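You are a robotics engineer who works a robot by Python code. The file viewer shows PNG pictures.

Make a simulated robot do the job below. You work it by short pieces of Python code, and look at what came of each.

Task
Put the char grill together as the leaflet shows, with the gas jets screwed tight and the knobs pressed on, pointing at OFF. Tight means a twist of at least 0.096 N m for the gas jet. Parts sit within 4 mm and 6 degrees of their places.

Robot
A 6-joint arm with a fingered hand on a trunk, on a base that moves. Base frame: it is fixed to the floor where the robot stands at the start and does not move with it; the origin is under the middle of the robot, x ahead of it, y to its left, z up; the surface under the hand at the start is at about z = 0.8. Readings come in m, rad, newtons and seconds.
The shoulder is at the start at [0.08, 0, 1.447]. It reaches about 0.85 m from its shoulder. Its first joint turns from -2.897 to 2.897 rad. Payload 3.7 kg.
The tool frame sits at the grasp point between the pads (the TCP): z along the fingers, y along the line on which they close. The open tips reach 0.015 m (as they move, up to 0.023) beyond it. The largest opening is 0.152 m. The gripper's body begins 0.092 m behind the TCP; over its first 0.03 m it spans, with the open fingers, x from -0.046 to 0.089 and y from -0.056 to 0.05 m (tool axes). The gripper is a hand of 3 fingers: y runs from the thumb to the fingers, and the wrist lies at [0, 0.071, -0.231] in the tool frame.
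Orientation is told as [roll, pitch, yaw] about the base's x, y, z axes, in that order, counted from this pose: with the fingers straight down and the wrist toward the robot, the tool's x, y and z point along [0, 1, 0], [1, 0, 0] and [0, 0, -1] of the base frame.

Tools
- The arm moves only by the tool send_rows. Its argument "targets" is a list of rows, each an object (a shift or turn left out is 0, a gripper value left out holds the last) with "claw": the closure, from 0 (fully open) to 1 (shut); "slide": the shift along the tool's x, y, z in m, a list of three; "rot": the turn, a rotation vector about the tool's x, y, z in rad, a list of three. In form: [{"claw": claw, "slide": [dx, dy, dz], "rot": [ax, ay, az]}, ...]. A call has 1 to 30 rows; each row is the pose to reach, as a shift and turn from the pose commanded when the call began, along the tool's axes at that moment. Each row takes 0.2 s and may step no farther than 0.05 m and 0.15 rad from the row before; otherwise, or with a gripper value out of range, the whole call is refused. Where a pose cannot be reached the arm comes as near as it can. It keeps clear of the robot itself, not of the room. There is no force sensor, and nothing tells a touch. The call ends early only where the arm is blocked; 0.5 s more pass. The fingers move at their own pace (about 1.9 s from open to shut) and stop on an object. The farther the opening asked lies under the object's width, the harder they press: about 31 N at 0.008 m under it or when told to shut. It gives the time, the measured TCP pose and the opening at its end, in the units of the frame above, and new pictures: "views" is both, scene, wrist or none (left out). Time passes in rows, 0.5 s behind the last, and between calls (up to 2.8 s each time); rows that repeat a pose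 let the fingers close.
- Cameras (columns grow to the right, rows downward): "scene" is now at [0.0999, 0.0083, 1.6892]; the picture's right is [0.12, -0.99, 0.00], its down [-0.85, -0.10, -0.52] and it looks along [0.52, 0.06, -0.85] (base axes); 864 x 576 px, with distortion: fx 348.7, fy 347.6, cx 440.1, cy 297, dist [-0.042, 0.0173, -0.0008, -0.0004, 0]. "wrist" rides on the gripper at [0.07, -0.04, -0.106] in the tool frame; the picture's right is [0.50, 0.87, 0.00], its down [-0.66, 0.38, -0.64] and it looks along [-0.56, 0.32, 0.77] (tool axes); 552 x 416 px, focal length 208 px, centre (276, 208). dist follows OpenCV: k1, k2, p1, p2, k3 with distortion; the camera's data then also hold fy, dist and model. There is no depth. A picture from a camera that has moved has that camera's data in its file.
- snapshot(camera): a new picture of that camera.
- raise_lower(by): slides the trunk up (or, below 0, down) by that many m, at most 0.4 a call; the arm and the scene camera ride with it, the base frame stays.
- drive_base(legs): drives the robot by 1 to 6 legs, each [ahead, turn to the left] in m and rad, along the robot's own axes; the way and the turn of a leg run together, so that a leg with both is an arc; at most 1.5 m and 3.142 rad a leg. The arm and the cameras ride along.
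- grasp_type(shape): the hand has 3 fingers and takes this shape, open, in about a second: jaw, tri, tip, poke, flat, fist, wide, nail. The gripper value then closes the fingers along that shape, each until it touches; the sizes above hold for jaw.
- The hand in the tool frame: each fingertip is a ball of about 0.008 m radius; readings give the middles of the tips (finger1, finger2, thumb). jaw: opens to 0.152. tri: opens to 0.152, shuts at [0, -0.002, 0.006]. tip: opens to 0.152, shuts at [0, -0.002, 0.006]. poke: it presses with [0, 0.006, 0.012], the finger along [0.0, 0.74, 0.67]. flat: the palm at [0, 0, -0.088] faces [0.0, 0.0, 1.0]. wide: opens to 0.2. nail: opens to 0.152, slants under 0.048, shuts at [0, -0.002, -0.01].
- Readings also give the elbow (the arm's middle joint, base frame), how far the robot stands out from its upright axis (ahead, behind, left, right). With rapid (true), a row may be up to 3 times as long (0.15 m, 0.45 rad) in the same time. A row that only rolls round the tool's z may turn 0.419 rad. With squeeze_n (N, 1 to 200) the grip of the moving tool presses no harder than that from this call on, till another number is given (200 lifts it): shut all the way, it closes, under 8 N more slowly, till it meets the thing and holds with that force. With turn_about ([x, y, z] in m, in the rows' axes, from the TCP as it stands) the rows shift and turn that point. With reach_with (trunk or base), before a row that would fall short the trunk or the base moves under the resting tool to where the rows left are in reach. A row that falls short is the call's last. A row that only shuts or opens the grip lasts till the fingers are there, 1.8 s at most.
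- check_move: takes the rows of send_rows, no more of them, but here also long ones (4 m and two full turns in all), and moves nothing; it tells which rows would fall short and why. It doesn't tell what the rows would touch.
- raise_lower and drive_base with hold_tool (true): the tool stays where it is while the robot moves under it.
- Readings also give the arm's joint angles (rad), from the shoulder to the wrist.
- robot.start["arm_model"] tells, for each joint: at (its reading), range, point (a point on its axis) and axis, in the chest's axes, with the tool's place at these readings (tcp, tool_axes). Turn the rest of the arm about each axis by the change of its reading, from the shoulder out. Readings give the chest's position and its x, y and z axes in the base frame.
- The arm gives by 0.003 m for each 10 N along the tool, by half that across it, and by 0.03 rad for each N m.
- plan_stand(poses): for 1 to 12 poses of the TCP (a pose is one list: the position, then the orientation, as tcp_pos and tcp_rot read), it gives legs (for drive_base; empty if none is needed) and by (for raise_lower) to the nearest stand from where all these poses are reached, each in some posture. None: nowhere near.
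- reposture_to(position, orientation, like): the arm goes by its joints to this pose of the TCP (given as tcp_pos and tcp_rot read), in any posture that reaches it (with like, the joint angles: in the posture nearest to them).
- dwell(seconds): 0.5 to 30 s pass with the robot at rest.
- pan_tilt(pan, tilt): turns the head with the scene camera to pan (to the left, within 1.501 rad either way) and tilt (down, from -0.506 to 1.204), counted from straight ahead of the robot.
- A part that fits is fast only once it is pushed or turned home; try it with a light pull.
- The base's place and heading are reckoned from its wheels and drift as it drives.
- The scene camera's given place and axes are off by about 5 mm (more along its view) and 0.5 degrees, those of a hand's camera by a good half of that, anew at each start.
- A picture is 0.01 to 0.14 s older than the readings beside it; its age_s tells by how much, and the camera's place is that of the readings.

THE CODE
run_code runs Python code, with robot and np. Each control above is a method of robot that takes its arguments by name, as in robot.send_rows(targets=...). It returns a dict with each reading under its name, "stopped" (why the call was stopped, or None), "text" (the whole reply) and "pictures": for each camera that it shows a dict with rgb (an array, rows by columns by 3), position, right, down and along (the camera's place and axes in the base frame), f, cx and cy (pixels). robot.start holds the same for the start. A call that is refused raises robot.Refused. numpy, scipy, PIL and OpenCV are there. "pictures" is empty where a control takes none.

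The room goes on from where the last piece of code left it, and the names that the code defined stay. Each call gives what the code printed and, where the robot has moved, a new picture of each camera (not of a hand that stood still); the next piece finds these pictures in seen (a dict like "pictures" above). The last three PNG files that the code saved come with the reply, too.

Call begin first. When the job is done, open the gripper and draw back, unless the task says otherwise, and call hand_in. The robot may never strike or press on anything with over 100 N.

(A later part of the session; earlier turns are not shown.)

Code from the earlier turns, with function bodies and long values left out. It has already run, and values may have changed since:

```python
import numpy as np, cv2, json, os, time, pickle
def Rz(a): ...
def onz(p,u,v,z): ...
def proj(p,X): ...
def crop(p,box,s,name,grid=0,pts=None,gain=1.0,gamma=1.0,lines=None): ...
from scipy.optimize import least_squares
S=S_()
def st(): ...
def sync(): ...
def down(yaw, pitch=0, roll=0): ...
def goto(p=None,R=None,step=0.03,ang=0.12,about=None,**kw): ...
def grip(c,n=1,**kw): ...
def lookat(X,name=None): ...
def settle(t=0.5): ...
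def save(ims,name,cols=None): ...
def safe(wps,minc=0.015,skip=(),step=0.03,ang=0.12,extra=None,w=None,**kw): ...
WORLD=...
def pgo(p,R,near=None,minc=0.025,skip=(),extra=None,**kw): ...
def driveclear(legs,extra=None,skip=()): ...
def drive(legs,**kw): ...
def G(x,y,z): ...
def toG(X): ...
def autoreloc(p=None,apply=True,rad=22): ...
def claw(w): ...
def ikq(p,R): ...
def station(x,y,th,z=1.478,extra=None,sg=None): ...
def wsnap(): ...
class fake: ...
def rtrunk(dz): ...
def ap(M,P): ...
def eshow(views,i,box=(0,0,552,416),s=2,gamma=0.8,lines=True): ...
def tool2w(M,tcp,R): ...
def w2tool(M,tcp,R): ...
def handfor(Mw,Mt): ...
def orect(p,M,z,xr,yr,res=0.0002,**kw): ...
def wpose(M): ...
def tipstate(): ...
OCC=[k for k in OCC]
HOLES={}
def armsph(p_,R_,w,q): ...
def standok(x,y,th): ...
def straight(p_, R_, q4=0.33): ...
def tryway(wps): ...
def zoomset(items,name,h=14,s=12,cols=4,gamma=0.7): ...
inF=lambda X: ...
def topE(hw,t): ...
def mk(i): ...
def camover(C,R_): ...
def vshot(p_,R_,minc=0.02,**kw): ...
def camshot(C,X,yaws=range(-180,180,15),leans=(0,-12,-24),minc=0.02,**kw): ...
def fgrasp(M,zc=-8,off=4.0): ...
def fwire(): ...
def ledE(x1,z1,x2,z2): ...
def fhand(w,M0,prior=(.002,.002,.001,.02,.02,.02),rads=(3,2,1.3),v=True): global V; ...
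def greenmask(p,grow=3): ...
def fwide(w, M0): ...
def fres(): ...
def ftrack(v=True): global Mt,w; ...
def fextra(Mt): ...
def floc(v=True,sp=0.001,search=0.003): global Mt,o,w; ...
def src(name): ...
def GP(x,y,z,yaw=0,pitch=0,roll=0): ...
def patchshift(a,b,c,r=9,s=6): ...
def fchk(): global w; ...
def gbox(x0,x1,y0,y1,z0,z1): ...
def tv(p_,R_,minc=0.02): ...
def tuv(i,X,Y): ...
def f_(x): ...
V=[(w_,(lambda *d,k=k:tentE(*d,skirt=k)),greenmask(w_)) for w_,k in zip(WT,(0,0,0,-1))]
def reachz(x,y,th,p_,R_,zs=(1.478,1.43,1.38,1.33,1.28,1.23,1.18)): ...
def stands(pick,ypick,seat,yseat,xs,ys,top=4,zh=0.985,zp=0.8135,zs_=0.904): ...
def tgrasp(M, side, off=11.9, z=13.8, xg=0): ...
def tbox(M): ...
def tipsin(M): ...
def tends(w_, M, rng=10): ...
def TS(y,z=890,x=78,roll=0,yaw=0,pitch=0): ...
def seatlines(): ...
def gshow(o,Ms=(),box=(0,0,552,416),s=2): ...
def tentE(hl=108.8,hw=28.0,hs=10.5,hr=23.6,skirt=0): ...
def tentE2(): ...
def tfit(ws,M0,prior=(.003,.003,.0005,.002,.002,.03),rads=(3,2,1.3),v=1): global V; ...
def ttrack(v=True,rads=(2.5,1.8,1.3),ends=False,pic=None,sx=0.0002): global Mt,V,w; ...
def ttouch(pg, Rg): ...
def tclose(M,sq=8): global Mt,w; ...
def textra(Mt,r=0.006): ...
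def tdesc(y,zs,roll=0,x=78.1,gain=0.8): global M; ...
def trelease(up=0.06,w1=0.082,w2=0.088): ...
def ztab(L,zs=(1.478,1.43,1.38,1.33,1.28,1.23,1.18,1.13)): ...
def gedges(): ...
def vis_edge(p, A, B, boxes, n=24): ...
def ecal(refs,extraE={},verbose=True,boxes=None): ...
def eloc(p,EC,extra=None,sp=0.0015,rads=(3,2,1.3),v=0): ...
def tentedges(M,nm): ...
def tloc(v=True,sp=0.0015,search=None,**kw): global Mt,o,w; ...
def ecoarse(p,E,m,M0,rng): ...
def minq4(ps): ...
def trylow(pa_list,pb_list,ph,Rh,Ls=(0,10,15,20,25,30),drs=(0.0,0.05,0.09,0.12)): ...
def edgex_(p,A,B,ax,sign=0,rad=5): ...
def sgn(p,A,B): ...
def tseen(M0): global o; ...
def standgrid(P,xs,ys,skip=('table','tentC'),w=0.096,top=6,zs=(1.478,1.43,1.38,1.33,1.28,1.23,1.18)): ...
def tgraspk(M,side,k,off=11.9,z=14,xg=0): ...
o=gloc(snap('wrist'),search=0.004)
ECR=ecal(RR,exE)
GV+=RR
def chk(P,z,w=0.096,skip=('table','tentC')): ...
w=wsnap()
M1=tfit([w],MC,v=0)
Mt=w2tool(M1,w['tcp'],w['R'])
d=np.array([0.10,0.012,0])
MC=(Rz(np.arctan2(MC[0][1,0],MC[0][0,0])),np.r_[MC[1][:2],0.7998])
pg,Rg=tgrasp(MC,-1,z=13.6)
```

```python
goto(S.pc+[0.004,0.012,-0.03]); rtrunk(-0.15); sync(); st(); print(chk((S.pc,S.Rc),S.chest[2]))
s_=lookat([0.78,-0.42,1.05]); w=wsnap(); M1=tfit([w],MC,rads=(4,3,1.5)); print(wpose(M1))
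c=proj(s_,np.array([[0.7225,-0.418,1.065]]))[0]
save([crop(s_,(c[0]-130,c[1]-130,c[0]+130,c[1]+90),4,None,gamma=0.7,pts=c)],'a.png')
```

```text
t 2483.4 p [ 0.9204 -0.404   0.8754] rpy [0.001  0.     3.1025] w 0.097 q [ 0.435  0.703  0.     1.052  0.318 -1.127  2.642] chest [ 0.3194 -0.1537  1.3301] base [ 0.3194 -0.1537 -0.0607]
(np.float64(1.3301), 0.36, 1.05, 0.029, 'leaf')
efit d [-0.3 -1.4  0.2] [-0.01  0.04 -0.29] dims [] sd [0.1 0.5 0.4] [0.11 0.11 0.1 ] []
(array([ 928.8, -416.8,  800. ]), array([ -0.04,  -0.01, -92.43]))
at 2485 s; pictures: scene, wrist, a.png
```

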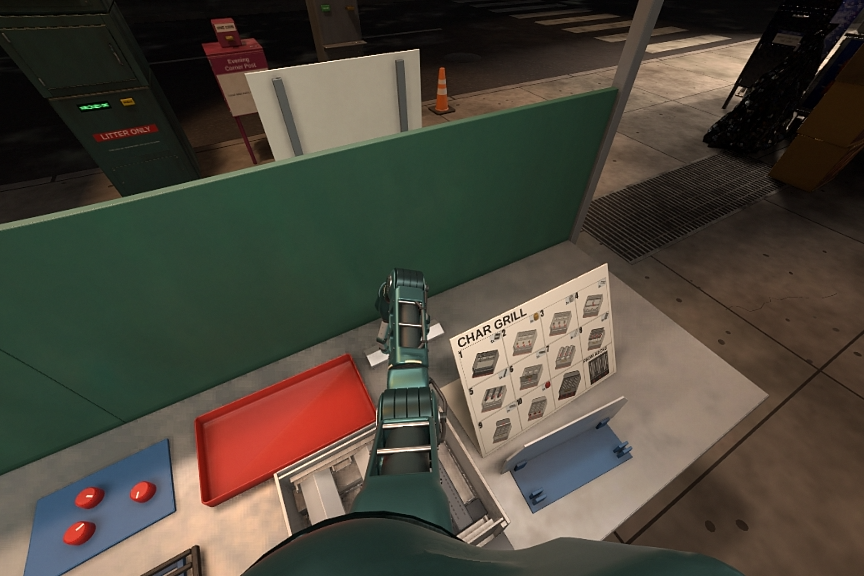

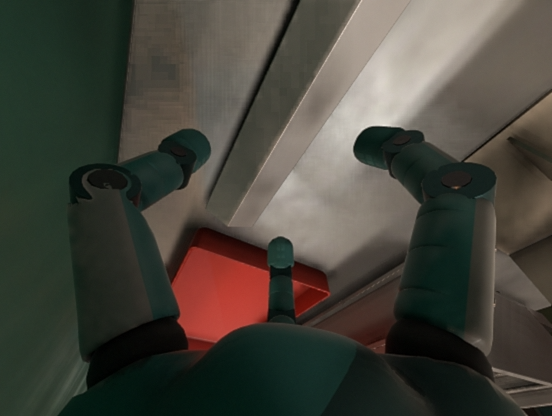

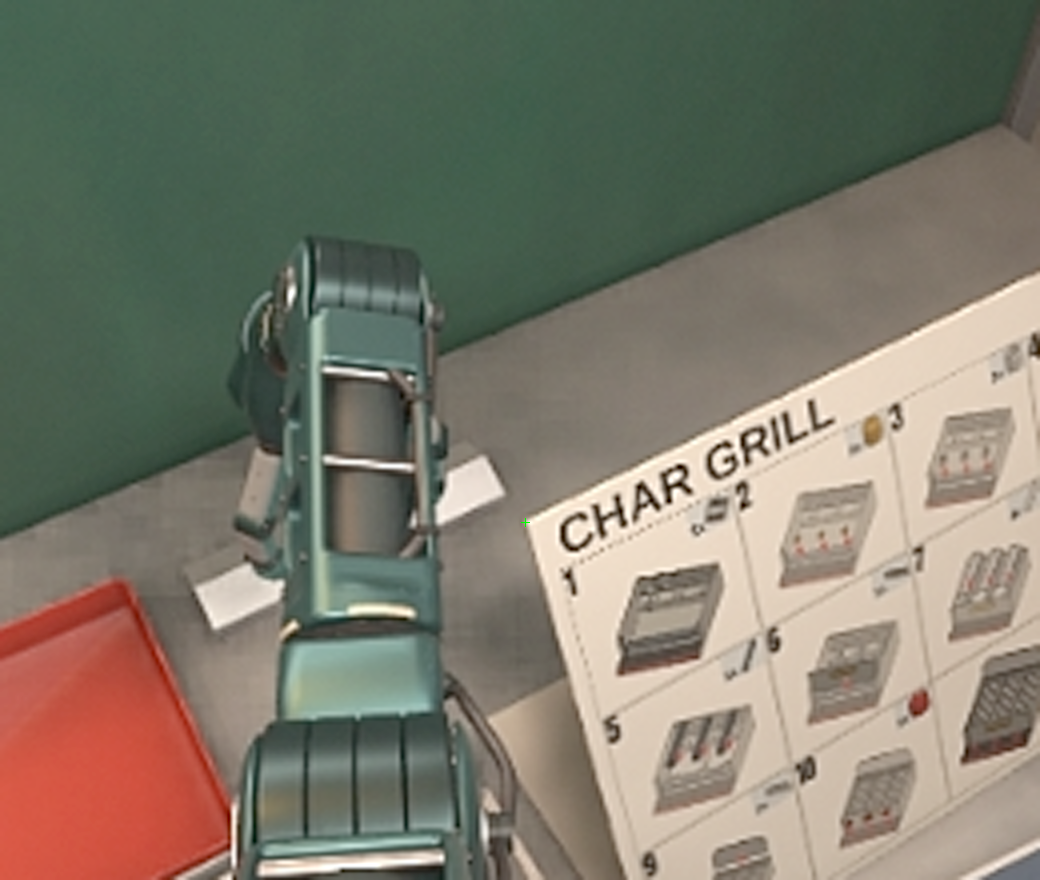

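```python
MC=(M1[0],np.r_[M1[1][:2],0.7998]); pg,Rg=tgrasp(MC,-1,z=13.6,xg=1)
goto(pg+[0,0,0.075],Rg); rtrunk(-0.035); w=wsnap(); M1=tfit([w],MC); print(wpose(M1),tipsin(M1))
MC=(M1[0],np.r_[M1[1][:2],0.7998]); pg,Rg=tgrasp(MC,-1,z=13.6,xg=1)
with fake(S.base[0],S.base[1],S.base[2],1.478): print(ikq(np.array([0.89,-0.31,1.0]),down(-96)))
ttouch(pg,Rg); print(tipsin(MC),S.q); tclose(MC)
goto(S.pc+[0,0,0.012],step=0.003); ttrack(sx=0.002,ends=True)
save([eshow(V,0)],'a.png')
```

```text
efit d [-0.1 -0.   1. ] [ 0.04  0.03 -0.06] dims [] sd [0.1 0.1 0.2] [0.11 0.11 0.09] []
(array([ 928.8, -416.8,  800.8]), array([ -0.07,   0.04, -92.49])) [[49.1, -40.5, 48.6], [-48.2, -39.4, 47.7], [0.4, 43.9, 48.2]]
(array([ 0.3727,  0.8044,  0.    ,  0.7631,  0.6708, -1.7771,  1.3132]), np.float64(0.22998196477861854))
touch dz 0.0005 [-1.6  0.5  1.2]
[[50.5, -41.7, 9.3], [-46.9, -41.0, 8.7], [1.7, 42.3, 9.2]] [ 0.459  0.719  0.     0.93   0.346 -1.033  2.585]
('w 75.9 r', array([45.7, 44.8, 48.1]), array([6.2, 5.8, 6.1]))
ends -0.5
w 71.9 r pose [ 930.8 -416.9  800.2] [ -0.26   0.05 -93.05] tips [[35.4, -34.7, 9.4], [-32.4, -34.6, 10.0], [0.7, 33.4, 9.1]] [100, 86, 126, 4, 23, 21]
ends 0.0
w 71.4 r pose [ 933.5 -418.1  810.5] [ -0.65  -0.05 -93.04] tips [[34.6, -35.0, 9.6], [-32.6, -33.4, 9.0], [0.6, 33.5, 9.4]] [88, 87, 123, 1, 23, 21]
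at 2495 s; pictures: scene, wrist, a.png
```

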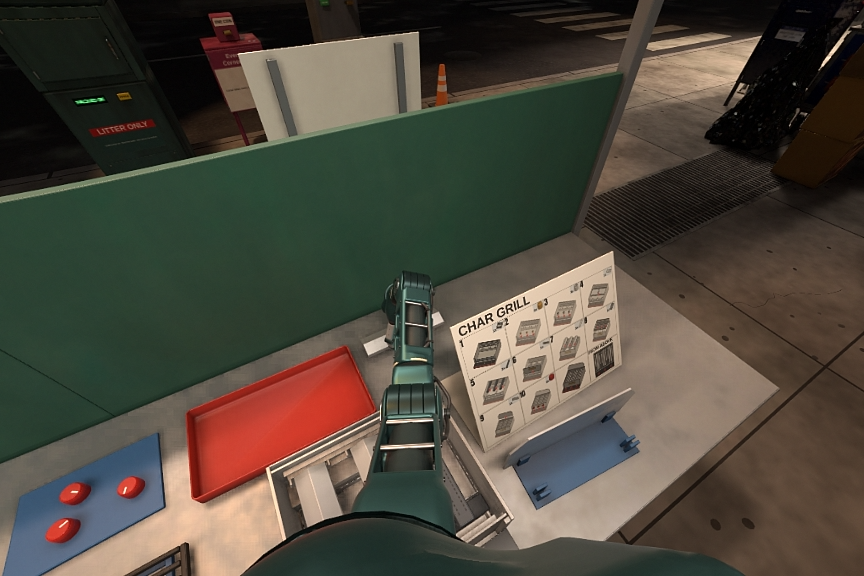

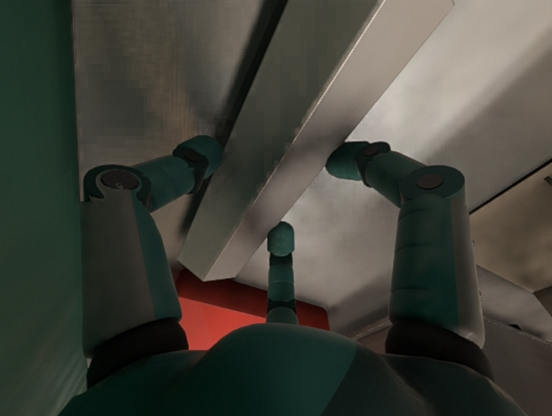

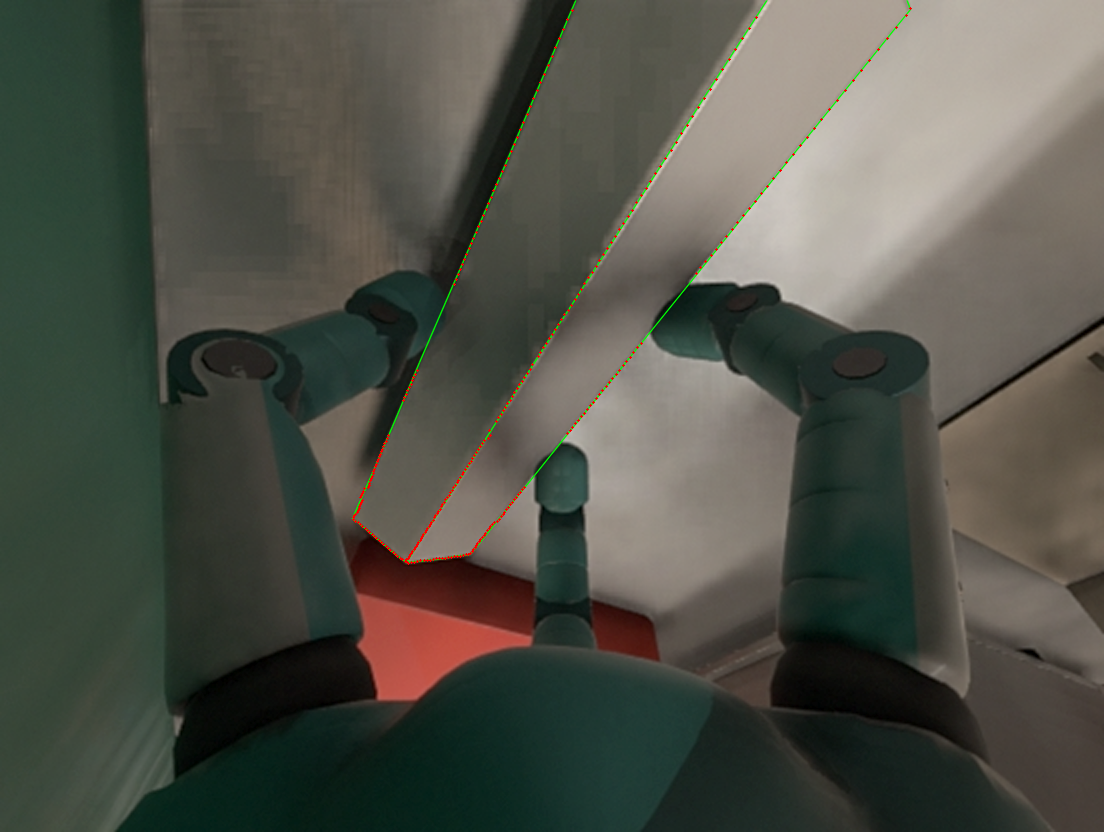

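```python
del WORLD['tentC']; TX=textra(Mt)
rtrunk(1.478-S.chest[2]); sync(); st()
safe([(np.array([0.90,-0.34,1.005]),down(-135)),(np.array([0.885,-0.30,1.0]),down(-96))],extra=TX,minc=0.02,step=0.025,ang=0.1); ttrack()
legs=[[-0.32,0.0]]; c=driveclear(legs,extra=TX); print(c)
if c[0][0]>0.02:
    drive(legs); autoreloc(lookat([0.75,0.1,0.85])); sync(); st(); ttrack()
    ztab((('Rhi',np.r_[G(0.078,-0.115,0)[:2],0.975],-93),('R',np.r_[G(0.078,-0.115,0)[:2],0.904],-93)),zs=(1.478,1.45,1.43,1.41,1.39,1.37))
```

```text
t 2498.1 p [ 0.9184 -0.4173  1.0105] rpy [ 0.001  -0.002   3.0935] w 0.0721 q [ 0.457  0.723  0.     0.972  0.337 -1.077  2.604] chest [ 0.319  -0.1537  1.4763] base [ 0.319  -0.1537 -0.0607]
w 72.3 r pose [ 885.7 -285.4  984.3] [-0.11  0.34 -6.5 ] tips [[34.6, -34.4, 10.5], [-33.1, -34.0, 10.6], [-0.2, 33.9, 10.1]] [101, 84, 127, 23, 21]
((np.float64(0.04806386533183269), 'gB'), array([-0.0003, -0.1341, -0.0607]))
reloc: 1282 of 1501, median 0.30 px, base shift [1.8 1.9] turn -0.0006
t 2507.1 p [ 0.564  -0.2789  0.9988] rpy [ 0.002  0.    -1.67 ] w 0.0721 q [ 0.358  0.754  0.     0.867  0.681 -1.812  1.356] chest [-0.0006 -0.1331  1.4765] base [-0.0006 -0.1331 -0.0567]
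w 72.1 r pose [ 565.3 -264.5  983.8] [-0.2   0.37 -6.01] tips [[34.3, -35.1, 10.2], [-33.3, -34.2, 10.4], [-0.3, 33.5, 10.1]] [100, 85, 126, 2, 9, 21]
Rhi [(1.45, 0.29, 0.47), (1.43, 0.19, 0.64), (1.41, 0.12, 0.75), (1.39, 0.06, 0.83)]
R [(1.39, 0.22, 0.26), (1.37, 0.24, 0.56)]
at 2507 s; pictures: scene, wrist
```

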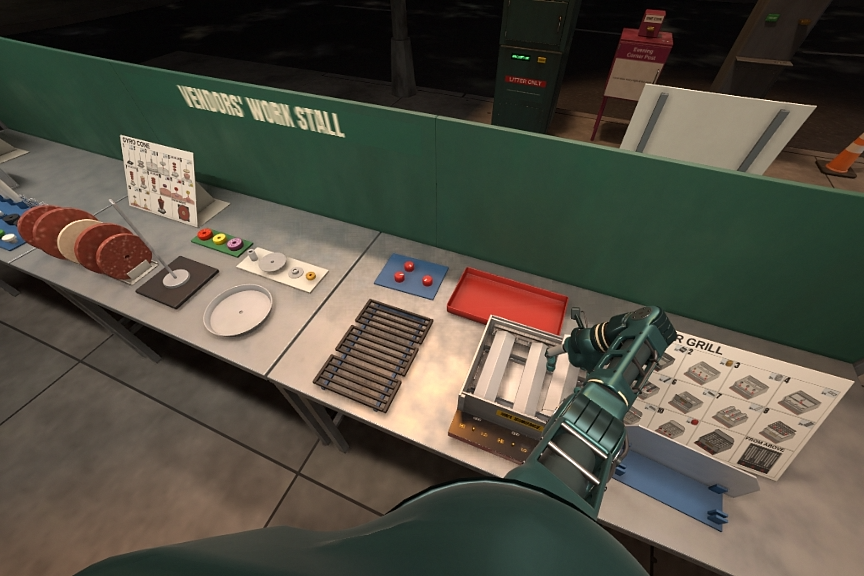

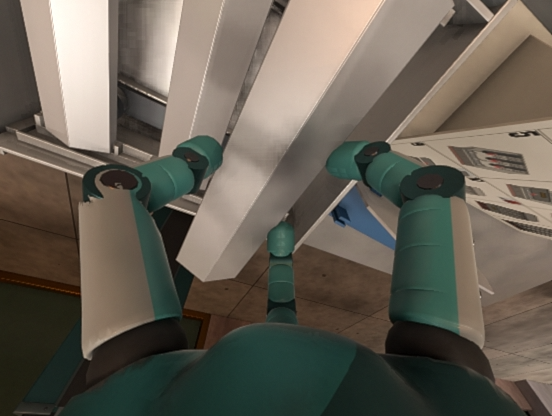

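```python
EC=ECR
ph,Rh=handfor(TS(-101.5,1030,roll=-3.5),Mt)
safe([(ph,Rh)],extra=TX,minc=0.02,step=0.025); rtrunk(-0.088); sync(); M=tloc(sp=0.002,sx=0.001); st()
save([gshow(o,[M])],'a.png')
```

```text
['9 edges'] [-0.6 -0.2  0.5] front [ -30.8 -102.5  942.5] rear [ 186.8 -101.9  941.4] rot [-3.49  0.28  0.17] 
       w 71.9 r tips [[34.2, -34.8, 10.3], [-33.4, -34.3, 10.5], [-0.4, 33.5, 10.0]] lag 0.0
t 2510.4 p [ 0.5758 -0.3168  0.9578] rpy [ 0.005 -0.062 -1.612] w 0.0719 q [ 0.389  0.862  0.     0.841  0.623 -1.911  1.316] chest [-0.0015 -0.134   1.3879] base [-0.0015 -0.134  -0.0567]
at 2510 s; pictures: scene, wrist, a.png
```

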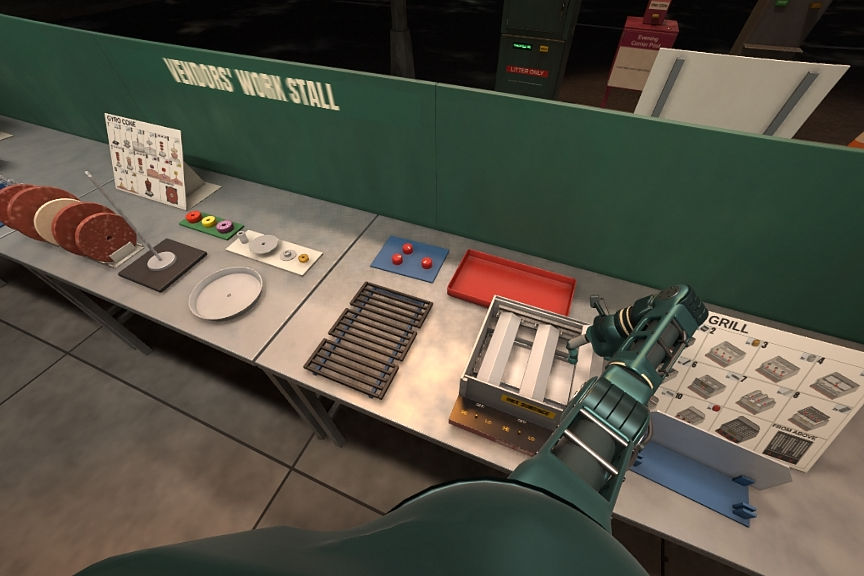

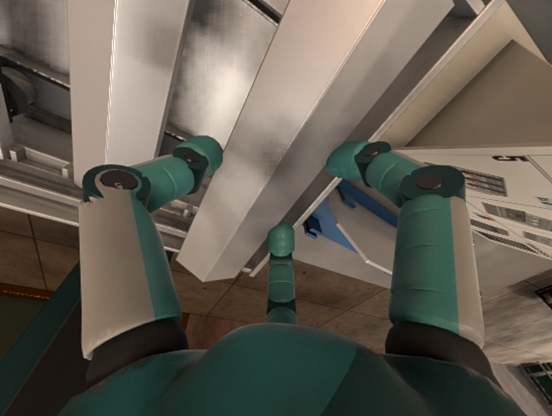

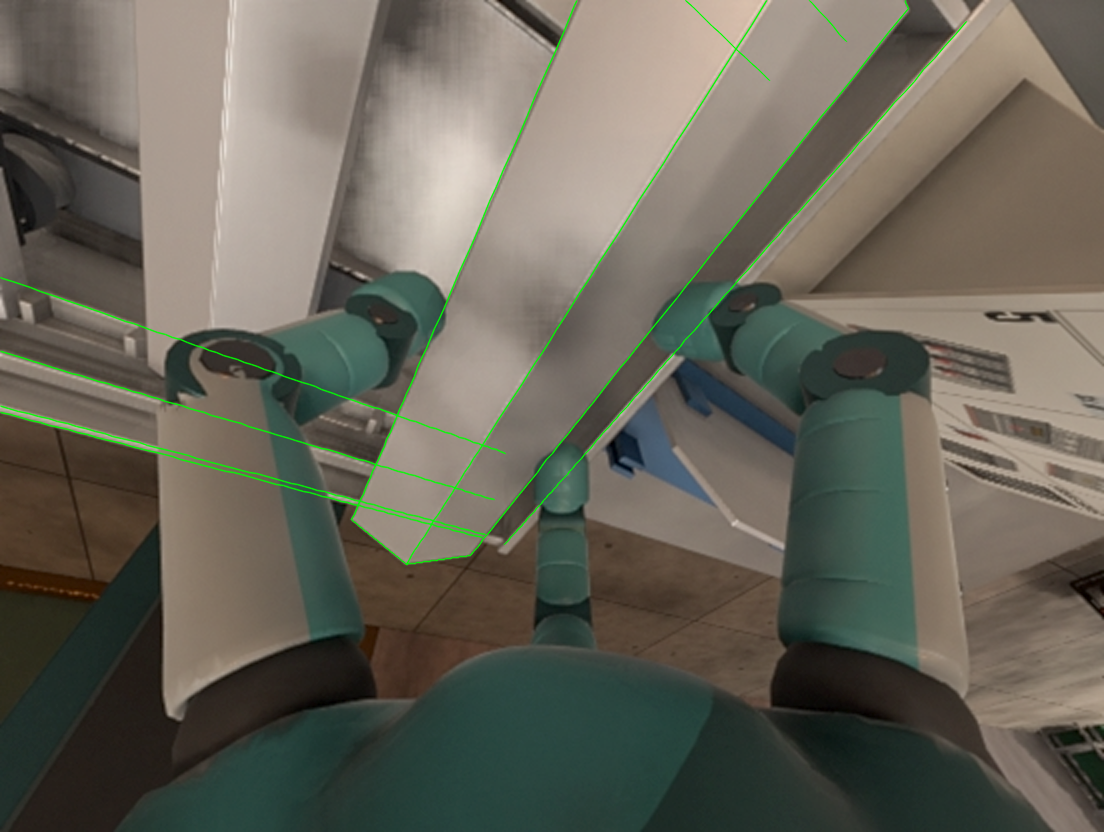

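```python
rtrunk(-0.017); M=tloc(sx=0.0005); print(S.chest[2],S.q[3])
c=toG(M[1])*1000
if abs(c[0]-78.1)>0.7: tdesc(-101.85,(922,),roll=-3.5,gain=0.7)
c=toG(M[1])*1000
if abs(c[0]-78.1)<=1.0 and tdesc(-101.85,(914,904),roll=-3.5,gain=0.6) and tdesc(-101.6,(898,894),roll=-3.2,gain=0.7): print('ok',S.q[3])
save([gshow(o,[M])],'a.png')
```

```text
['9 edges'] [-0.8  0.1  0.5] front [ -30.9 -102.8  925.1] rear [ 186.7 -102.1  923.8] rot [-3.56  0.35  0.19] 
       w 71.8 r tips [[34.3, -34.9, 10.9], [-32.4, -34.1, 9.0], [-0.4, 33.5, 10.1]] lag -0.7
1.3717 0.834
['10 edges'] [-0.  -0.1  0. ] front [ -29.8 -101.1  914.6] rear [ 187.8 -100.8  915.6] rot [-3.47 -0.25  0.08] 
       w 72.0 r tips [[34.5, -34.6, 11.3], [-32.4, -34.4, 10.2], [-0.4, 33.5, 10.1]] lag 0.7
['10 edges'] [ 0.1  0.2 -0. ] front [ -31.6 -102.   902.7] rear [ 186.  -101.5  904. ] rot [-3.48 -0.36  0.12] 
       w 71.9 r tips [[34.4, -34.7, 11.2], [-32.5, -34.4, 10.2], [-0.5, 33.5, 10.2]] lag 1.3
['9 edges'] [-0.2  0.6  0.1] front [ -30.8 -102.2  899. ] rear [ 186.8 -102.7  896.4] rot [-3.35  0.69 -0.11] 
       w 72.4 r tips [[34.5, -34.7, 11.6], [-32.4, -34.3, 10.0], [-0.4, 33.6, 10.2]] lag -0.1
['8 edges'] [0.1 0.7 0. ] front [ -31.2 -101.7  893.5] rear [ 186.4 -102.3  893. ] rot [-3.12  0.14 -0.18] 
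       w 72.0 r tips [[34.6, -34.7, 11.6], [-32.3, -34.4, 10.2], [-0.3, 33.5, 10.3]] lag -0.5
ok 0.702
at 2515 s; pictures: scene, wrist, a.png
```

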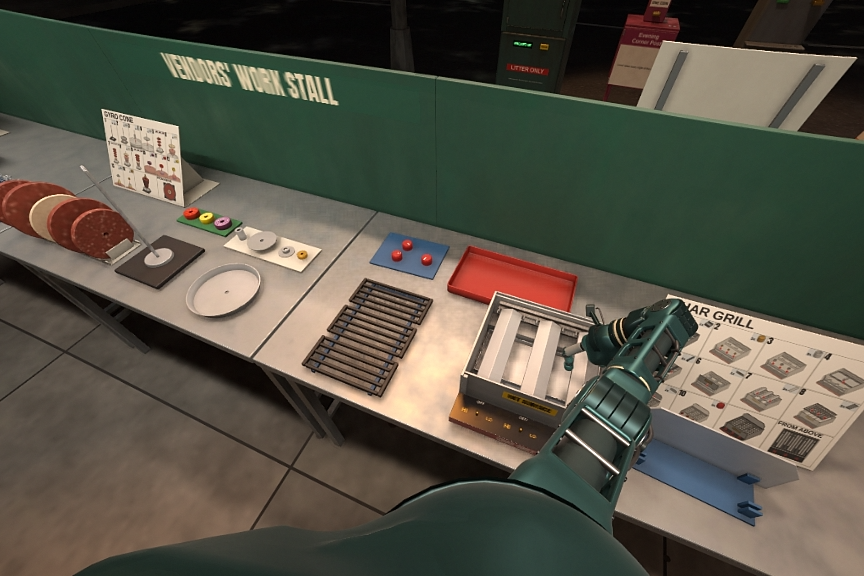

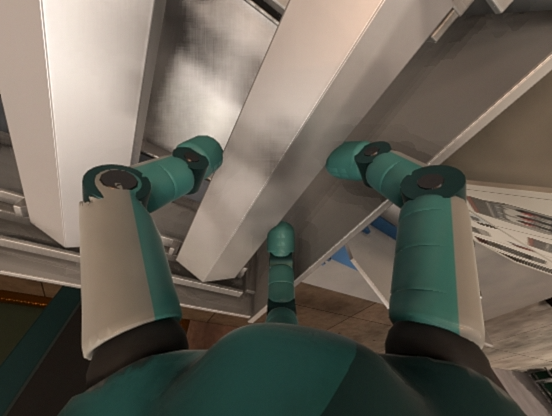

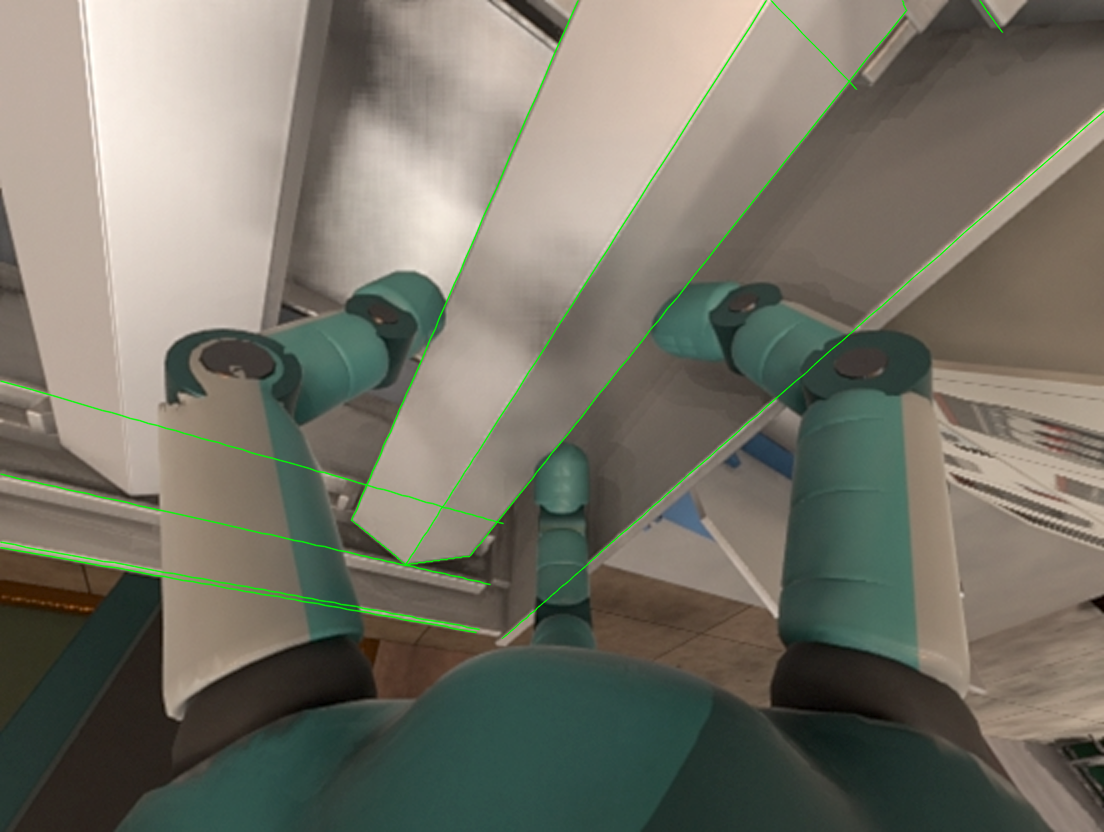

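```python
tdesc(-101.6,(892.0,),roll=-2.5,gain=0.6)
for i in range(3):
    z0=M[1][2]; goto(S.pc+[0,0,-0.0012]); M=tloc(sx=0.0005)
    if z0-M[1][2]<0.0005 and S.p[2]-S.pc[2]>0: break
if M[1][2]<0.8928:
    trelease(up=0.045,w1=0.081,w2=0.085); rtrunk(0.025)
    TR=tseen(TS(-101.85,890.5)); save([gshow(o,[TR])],'a.png')
```

```text
['8 edges'] [ 0.2  0.3 -0. ] front [ -31.6 -101.9  892.1] rear [ 186.  -102.5  892.1] rot [-2.24  0.02 -0.17] 
       w 71.7 r tips [[34.5, -35.2, 10.9], [-32.8, -34.3, 9.8], [-0.4, 33.5, 10.2]] lag -0.4
['5 edges'] [-1.5 -1.2  0.6] front [ -31.6 -101.5  891.7] rear [ 186.  -102.1  890.4] rot [-2.38  0.34 -0.13] 
       w 72.0 r tips [[34.4, -34.5, 11.4], [-33.1, -34.8, 10.3], [-0.4, 33.5, 10.1]] lag -0.7
['8 edges'] [-0.6 -0.5  1.2] front [ -30.4 -100.7  892. ] rear [ 187.2 -101.5  890.7] rot [-2.03  0.34 -0.18] 
       w 72.1 r tips [[34.3, -34.5, 11.5], [-33.2, -34.8, 10.3], [-0.5, 33.5, 9.8]] lag -0.0
['8 edges'] [-0.6  0.   0.1] front [ -30.3 -100.7  891.7] rear [ 187.3 -101.5  890.3] rot [-1.37  0.36 -0.21] 
       w 71.6 r tips [[34.0, -34.5, 10.3], [-33.3, -34.8, 10.4], [-0.6, 33.5, 9.2]] lag 2.1
('w 80.9 r', array([47.4, 48.4, 49.5]), array([5.7, 5.4, 5.6]))
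('w 84.1 r', array([49.5, 51.2, 50.8]), array([5.6, 6. , 5.9]))
front [ -30.3 -100.3  891.4] rear [ 187.3 -101.4  891.4] rot [ 1.07 -0.   -0.3 ]
at 2524 s; pictures: scene, wrist, a.png
```

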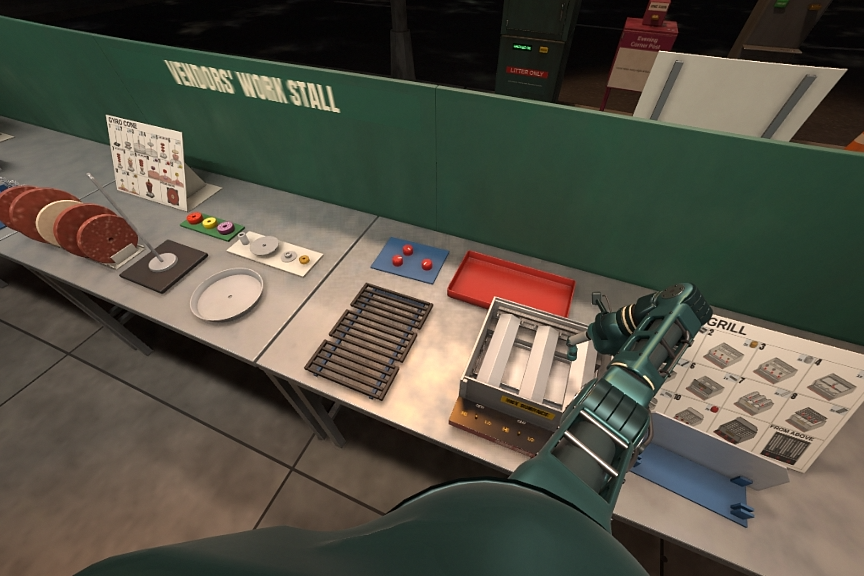

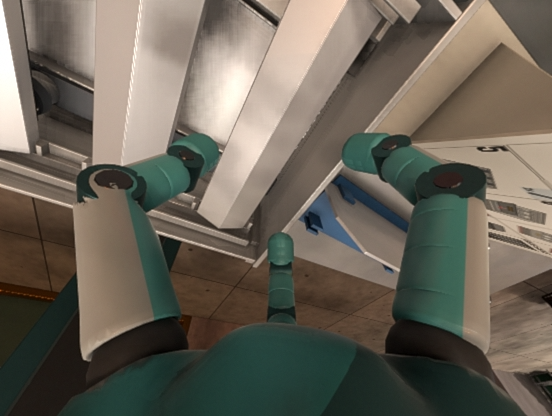

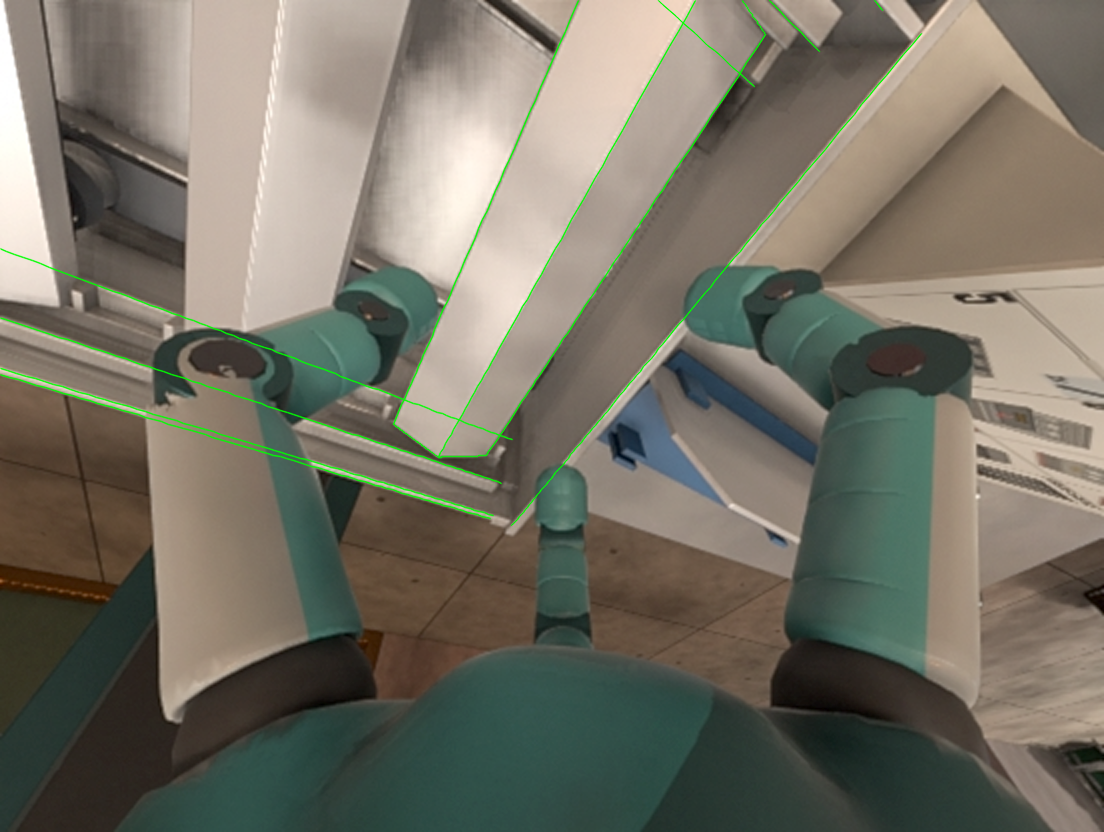

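```python
WORLD['gtR']=tbox(TR); OCC.append('gtR'); HR=HOLES.pop('gbR'); GV.append(o)
rtrunk(1.478-S.chest[2]); sync(); station(0.08,0.12,0.0,sg=1)
WG=[]
def gv(p_,R_,minc=0.02):
    pgo(np.array(p_,float),R_,minc=minc); settle(); w_=wsnap(); WG.append(w_); return w_
for p_,a in (((0.47,0.26,0.93),-120),((0.47,0.26,0.93),-150),((0.47,0.22,0.88),-90),((0.47,0.30,0.88),-165),((0.47,0.22,0.88),150)):
    print(p_,a,round(float(ikq(np.array(p_),down(a))[1]),2))
```

```text
[[0.0, 1.319], [0.266, 0.0], [0.0, -1.262]] (np.float64(0.1452404674626918), 'legL')
reloc: 775 of 965, median 0.35 px, base shift [-9.   3.1] turn -0.0033
t 2541.4 p [0.5225 0.4144 1.2697] rpy [ 0.905   0.219  -1.5884] w 0.085 q [-0.915  0.309  0.     2.442 -0.016 -1.508  2.201] chest [0.0888 0.1119 1.48  ] base [ 0.0888  0.1119 -0.0348]
(0.47, 0.26, 0.93) -120 0.31
(0.47, 0.26, 0.93) -150 -0.06
(0.47, 0.22, 0.88) -90 0.38
(0.47, 0.3, 0.88) -165 0.33
(0.47, 0.22, 0.88) 150 0.31
at 2541 s; pictures: scene, wrist
```

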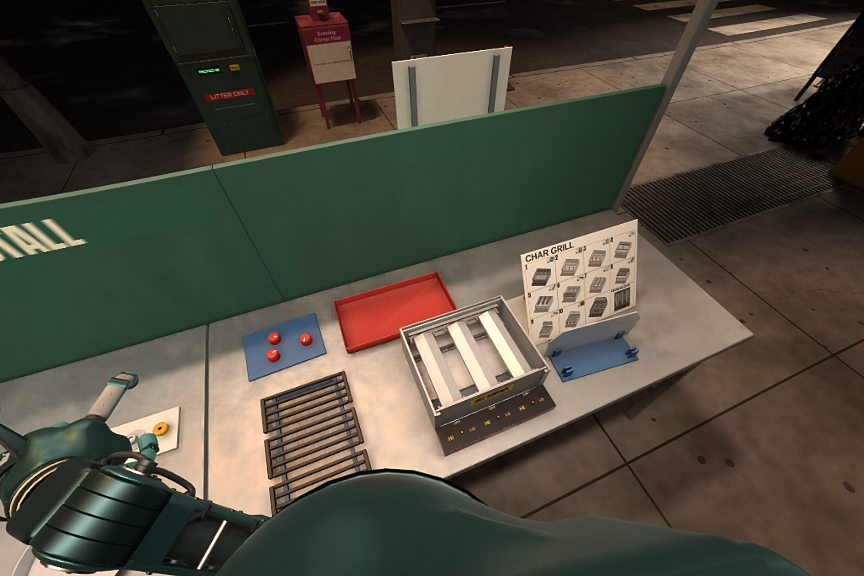

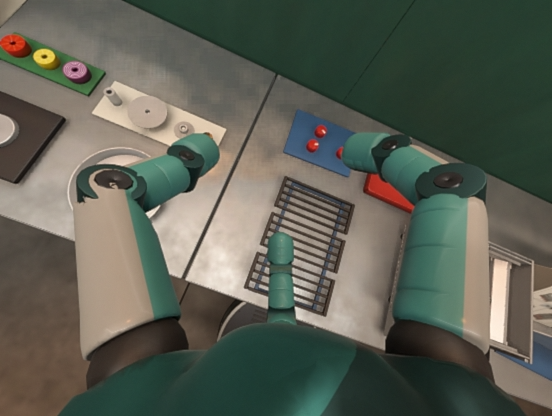

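```python
grip(claw(0.14),1)
gv((0.45,0.25,0.91),down(-120)); gv((0.42,0.19,0.865),down(-120),0.012); gv((0.45,0.21,0.87),down(150),0.012)
gv((0.47,0.15,0.87),down(150),0.012)
save([crop(w_,(0,0,552,330),1.6,None,gamma=0.7) for w_ in WG],'a.png',2)
```

```text
at 2559 s; pictures: scene, wrist, a.png
```

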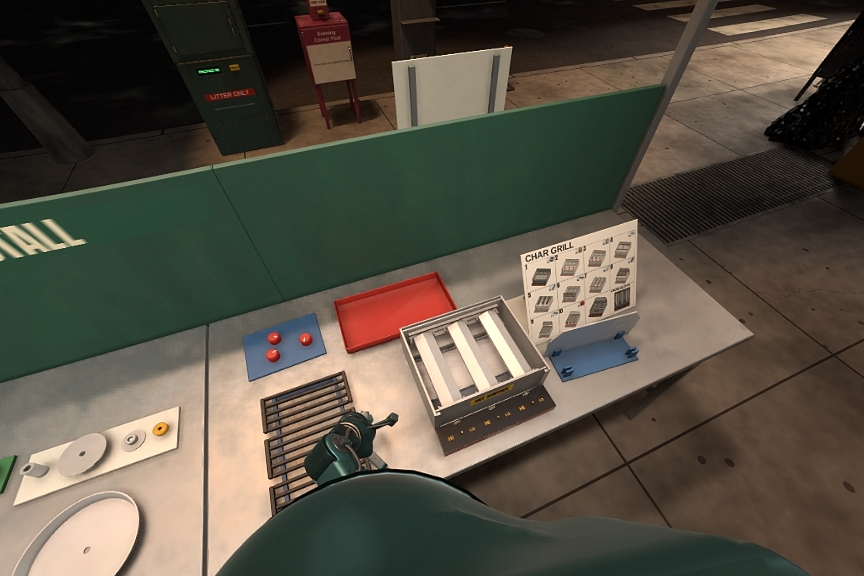

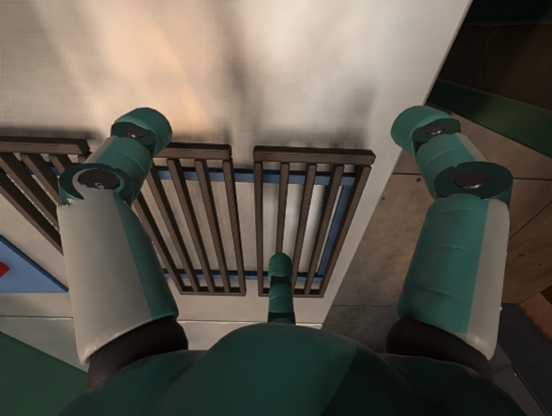

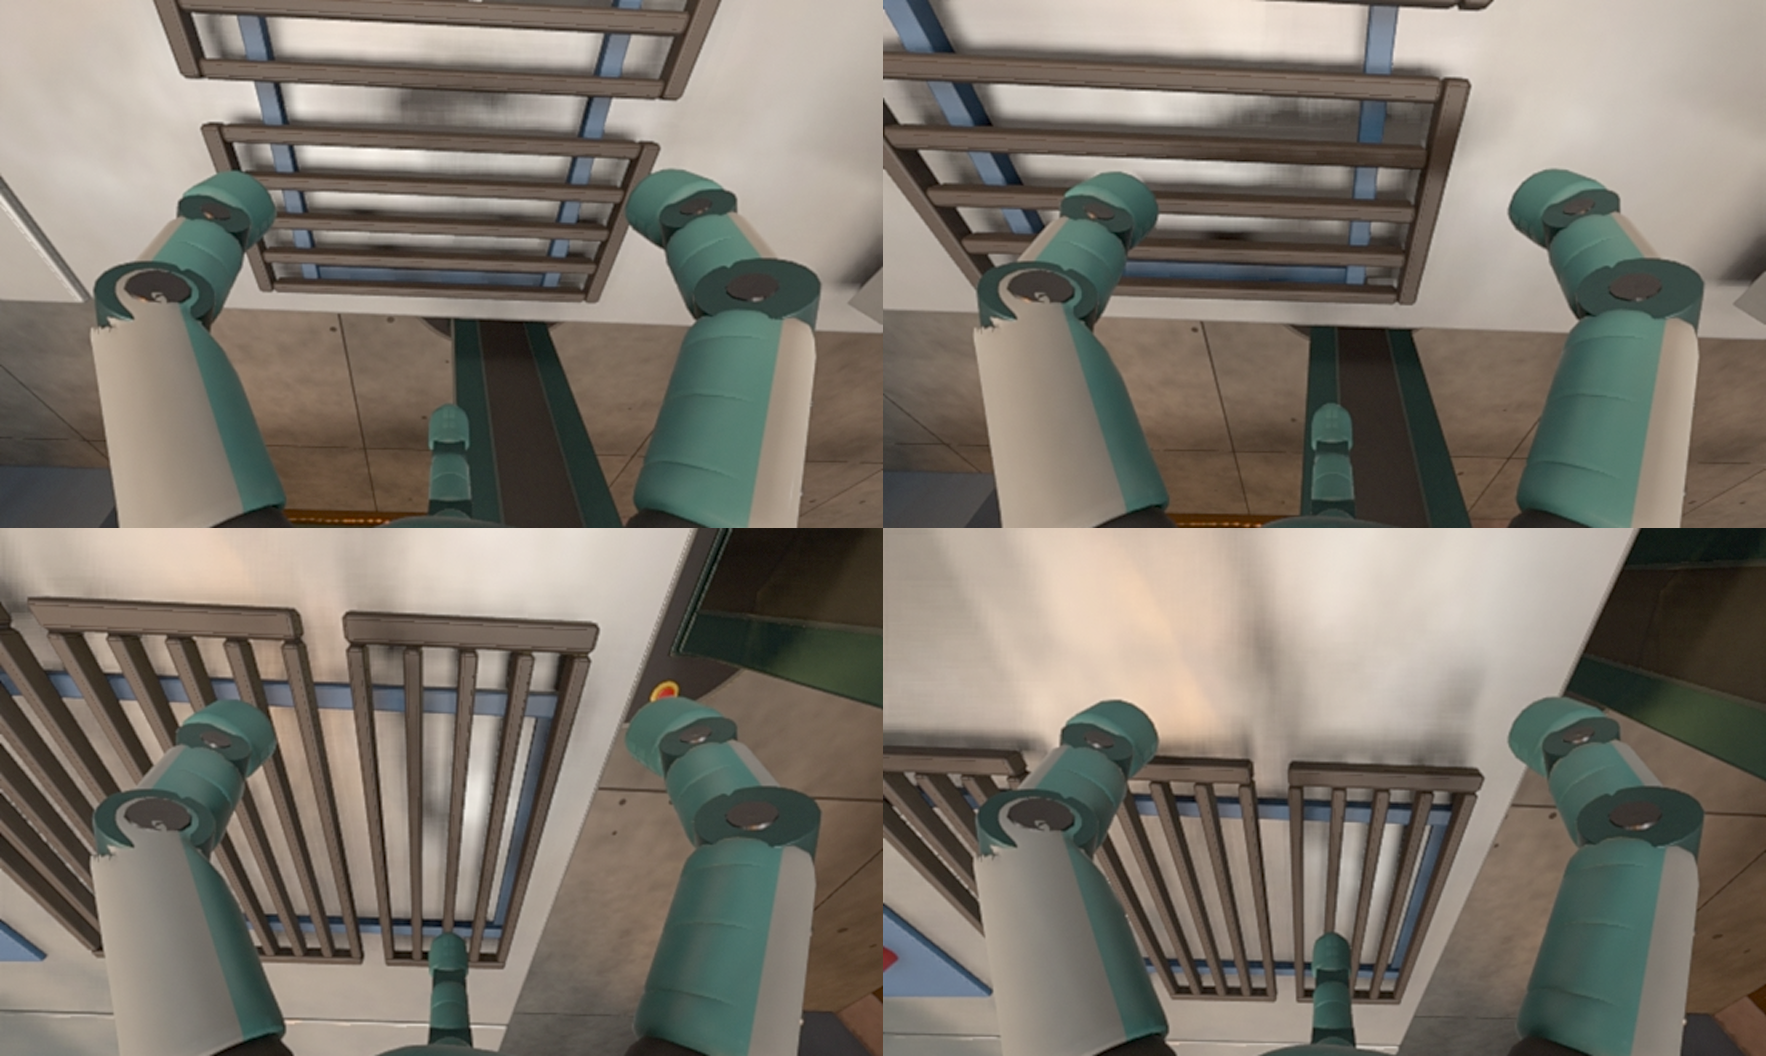

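```python
def guv(i,X,Y): return np.array([(X-883*(i%2)+.5)/1.6-.5,(Y-528*(i//2)+.5)/1.6-.5])
pts=[(0,1,1,203,125),(0,-1,1,659,143),(0,-1,-1,599,302),(0,1,-1,259,291),(1,-1,1,1470,81),(1,-1,-1,1413,304),(2,-1,1,345,613),(2,-1,-1,599,624),(2,1,1,386,967),(2,1,-1,503,968)]
# grate frame: x along the bars, origin at top centre
def f_(x):
    M=(Rz(x[3]),x[:3]); return np.concatenate([proj(WG[i],ap(M,(sx*x[4],-sy*x[5],0)))[0]-guv(i,X,Y) for i,sx,sy,X,Y in pts])
s=least_squares(f_,[0.44,0.26,0.83,np.pi/2-0.04,117,49],x_scale=[.001,.001,.001,.01,1,1]); print(np.round(s.x,4),np.round(s.fun,1))
MA_=(Rz(s.x[3]),s.x[:3].copy())
save([orect(WG[i],MA_,0,(-130,0),(-60,60),0.00016,grid=0.01,gamma=0.6) for i in (1,2)],'a.png',2)
save([crop(WG[2],(200,40,390,130),8,None,gamma=0.55),crop(WG[3],(240,135,430,205),8,None,gamma=0.55)],'b.png',1)
for w_ in WG: print(np.round((w_['position']-MA_[1])@MA_[0]*1000,1))
```

```text
[  0.4478   0.26     0.8197   1.5265 117.295   48.8952] [-1.8  0.4  1.1  1.3 -1.  -0.1  1.2 -0.1  0.2  0.4  0.5 -0.7 -1.1  0.1  0.   0.8  0.3 -2.2  0.3 -0.7]
[ -4.  -80.8 194.7]
[-64.1 -55.6 151.2]
[-128.4  -10.4  156.8]
[-189.8  -33.2  155.5]
at 2559 s; pictures: a.png, b.png
```

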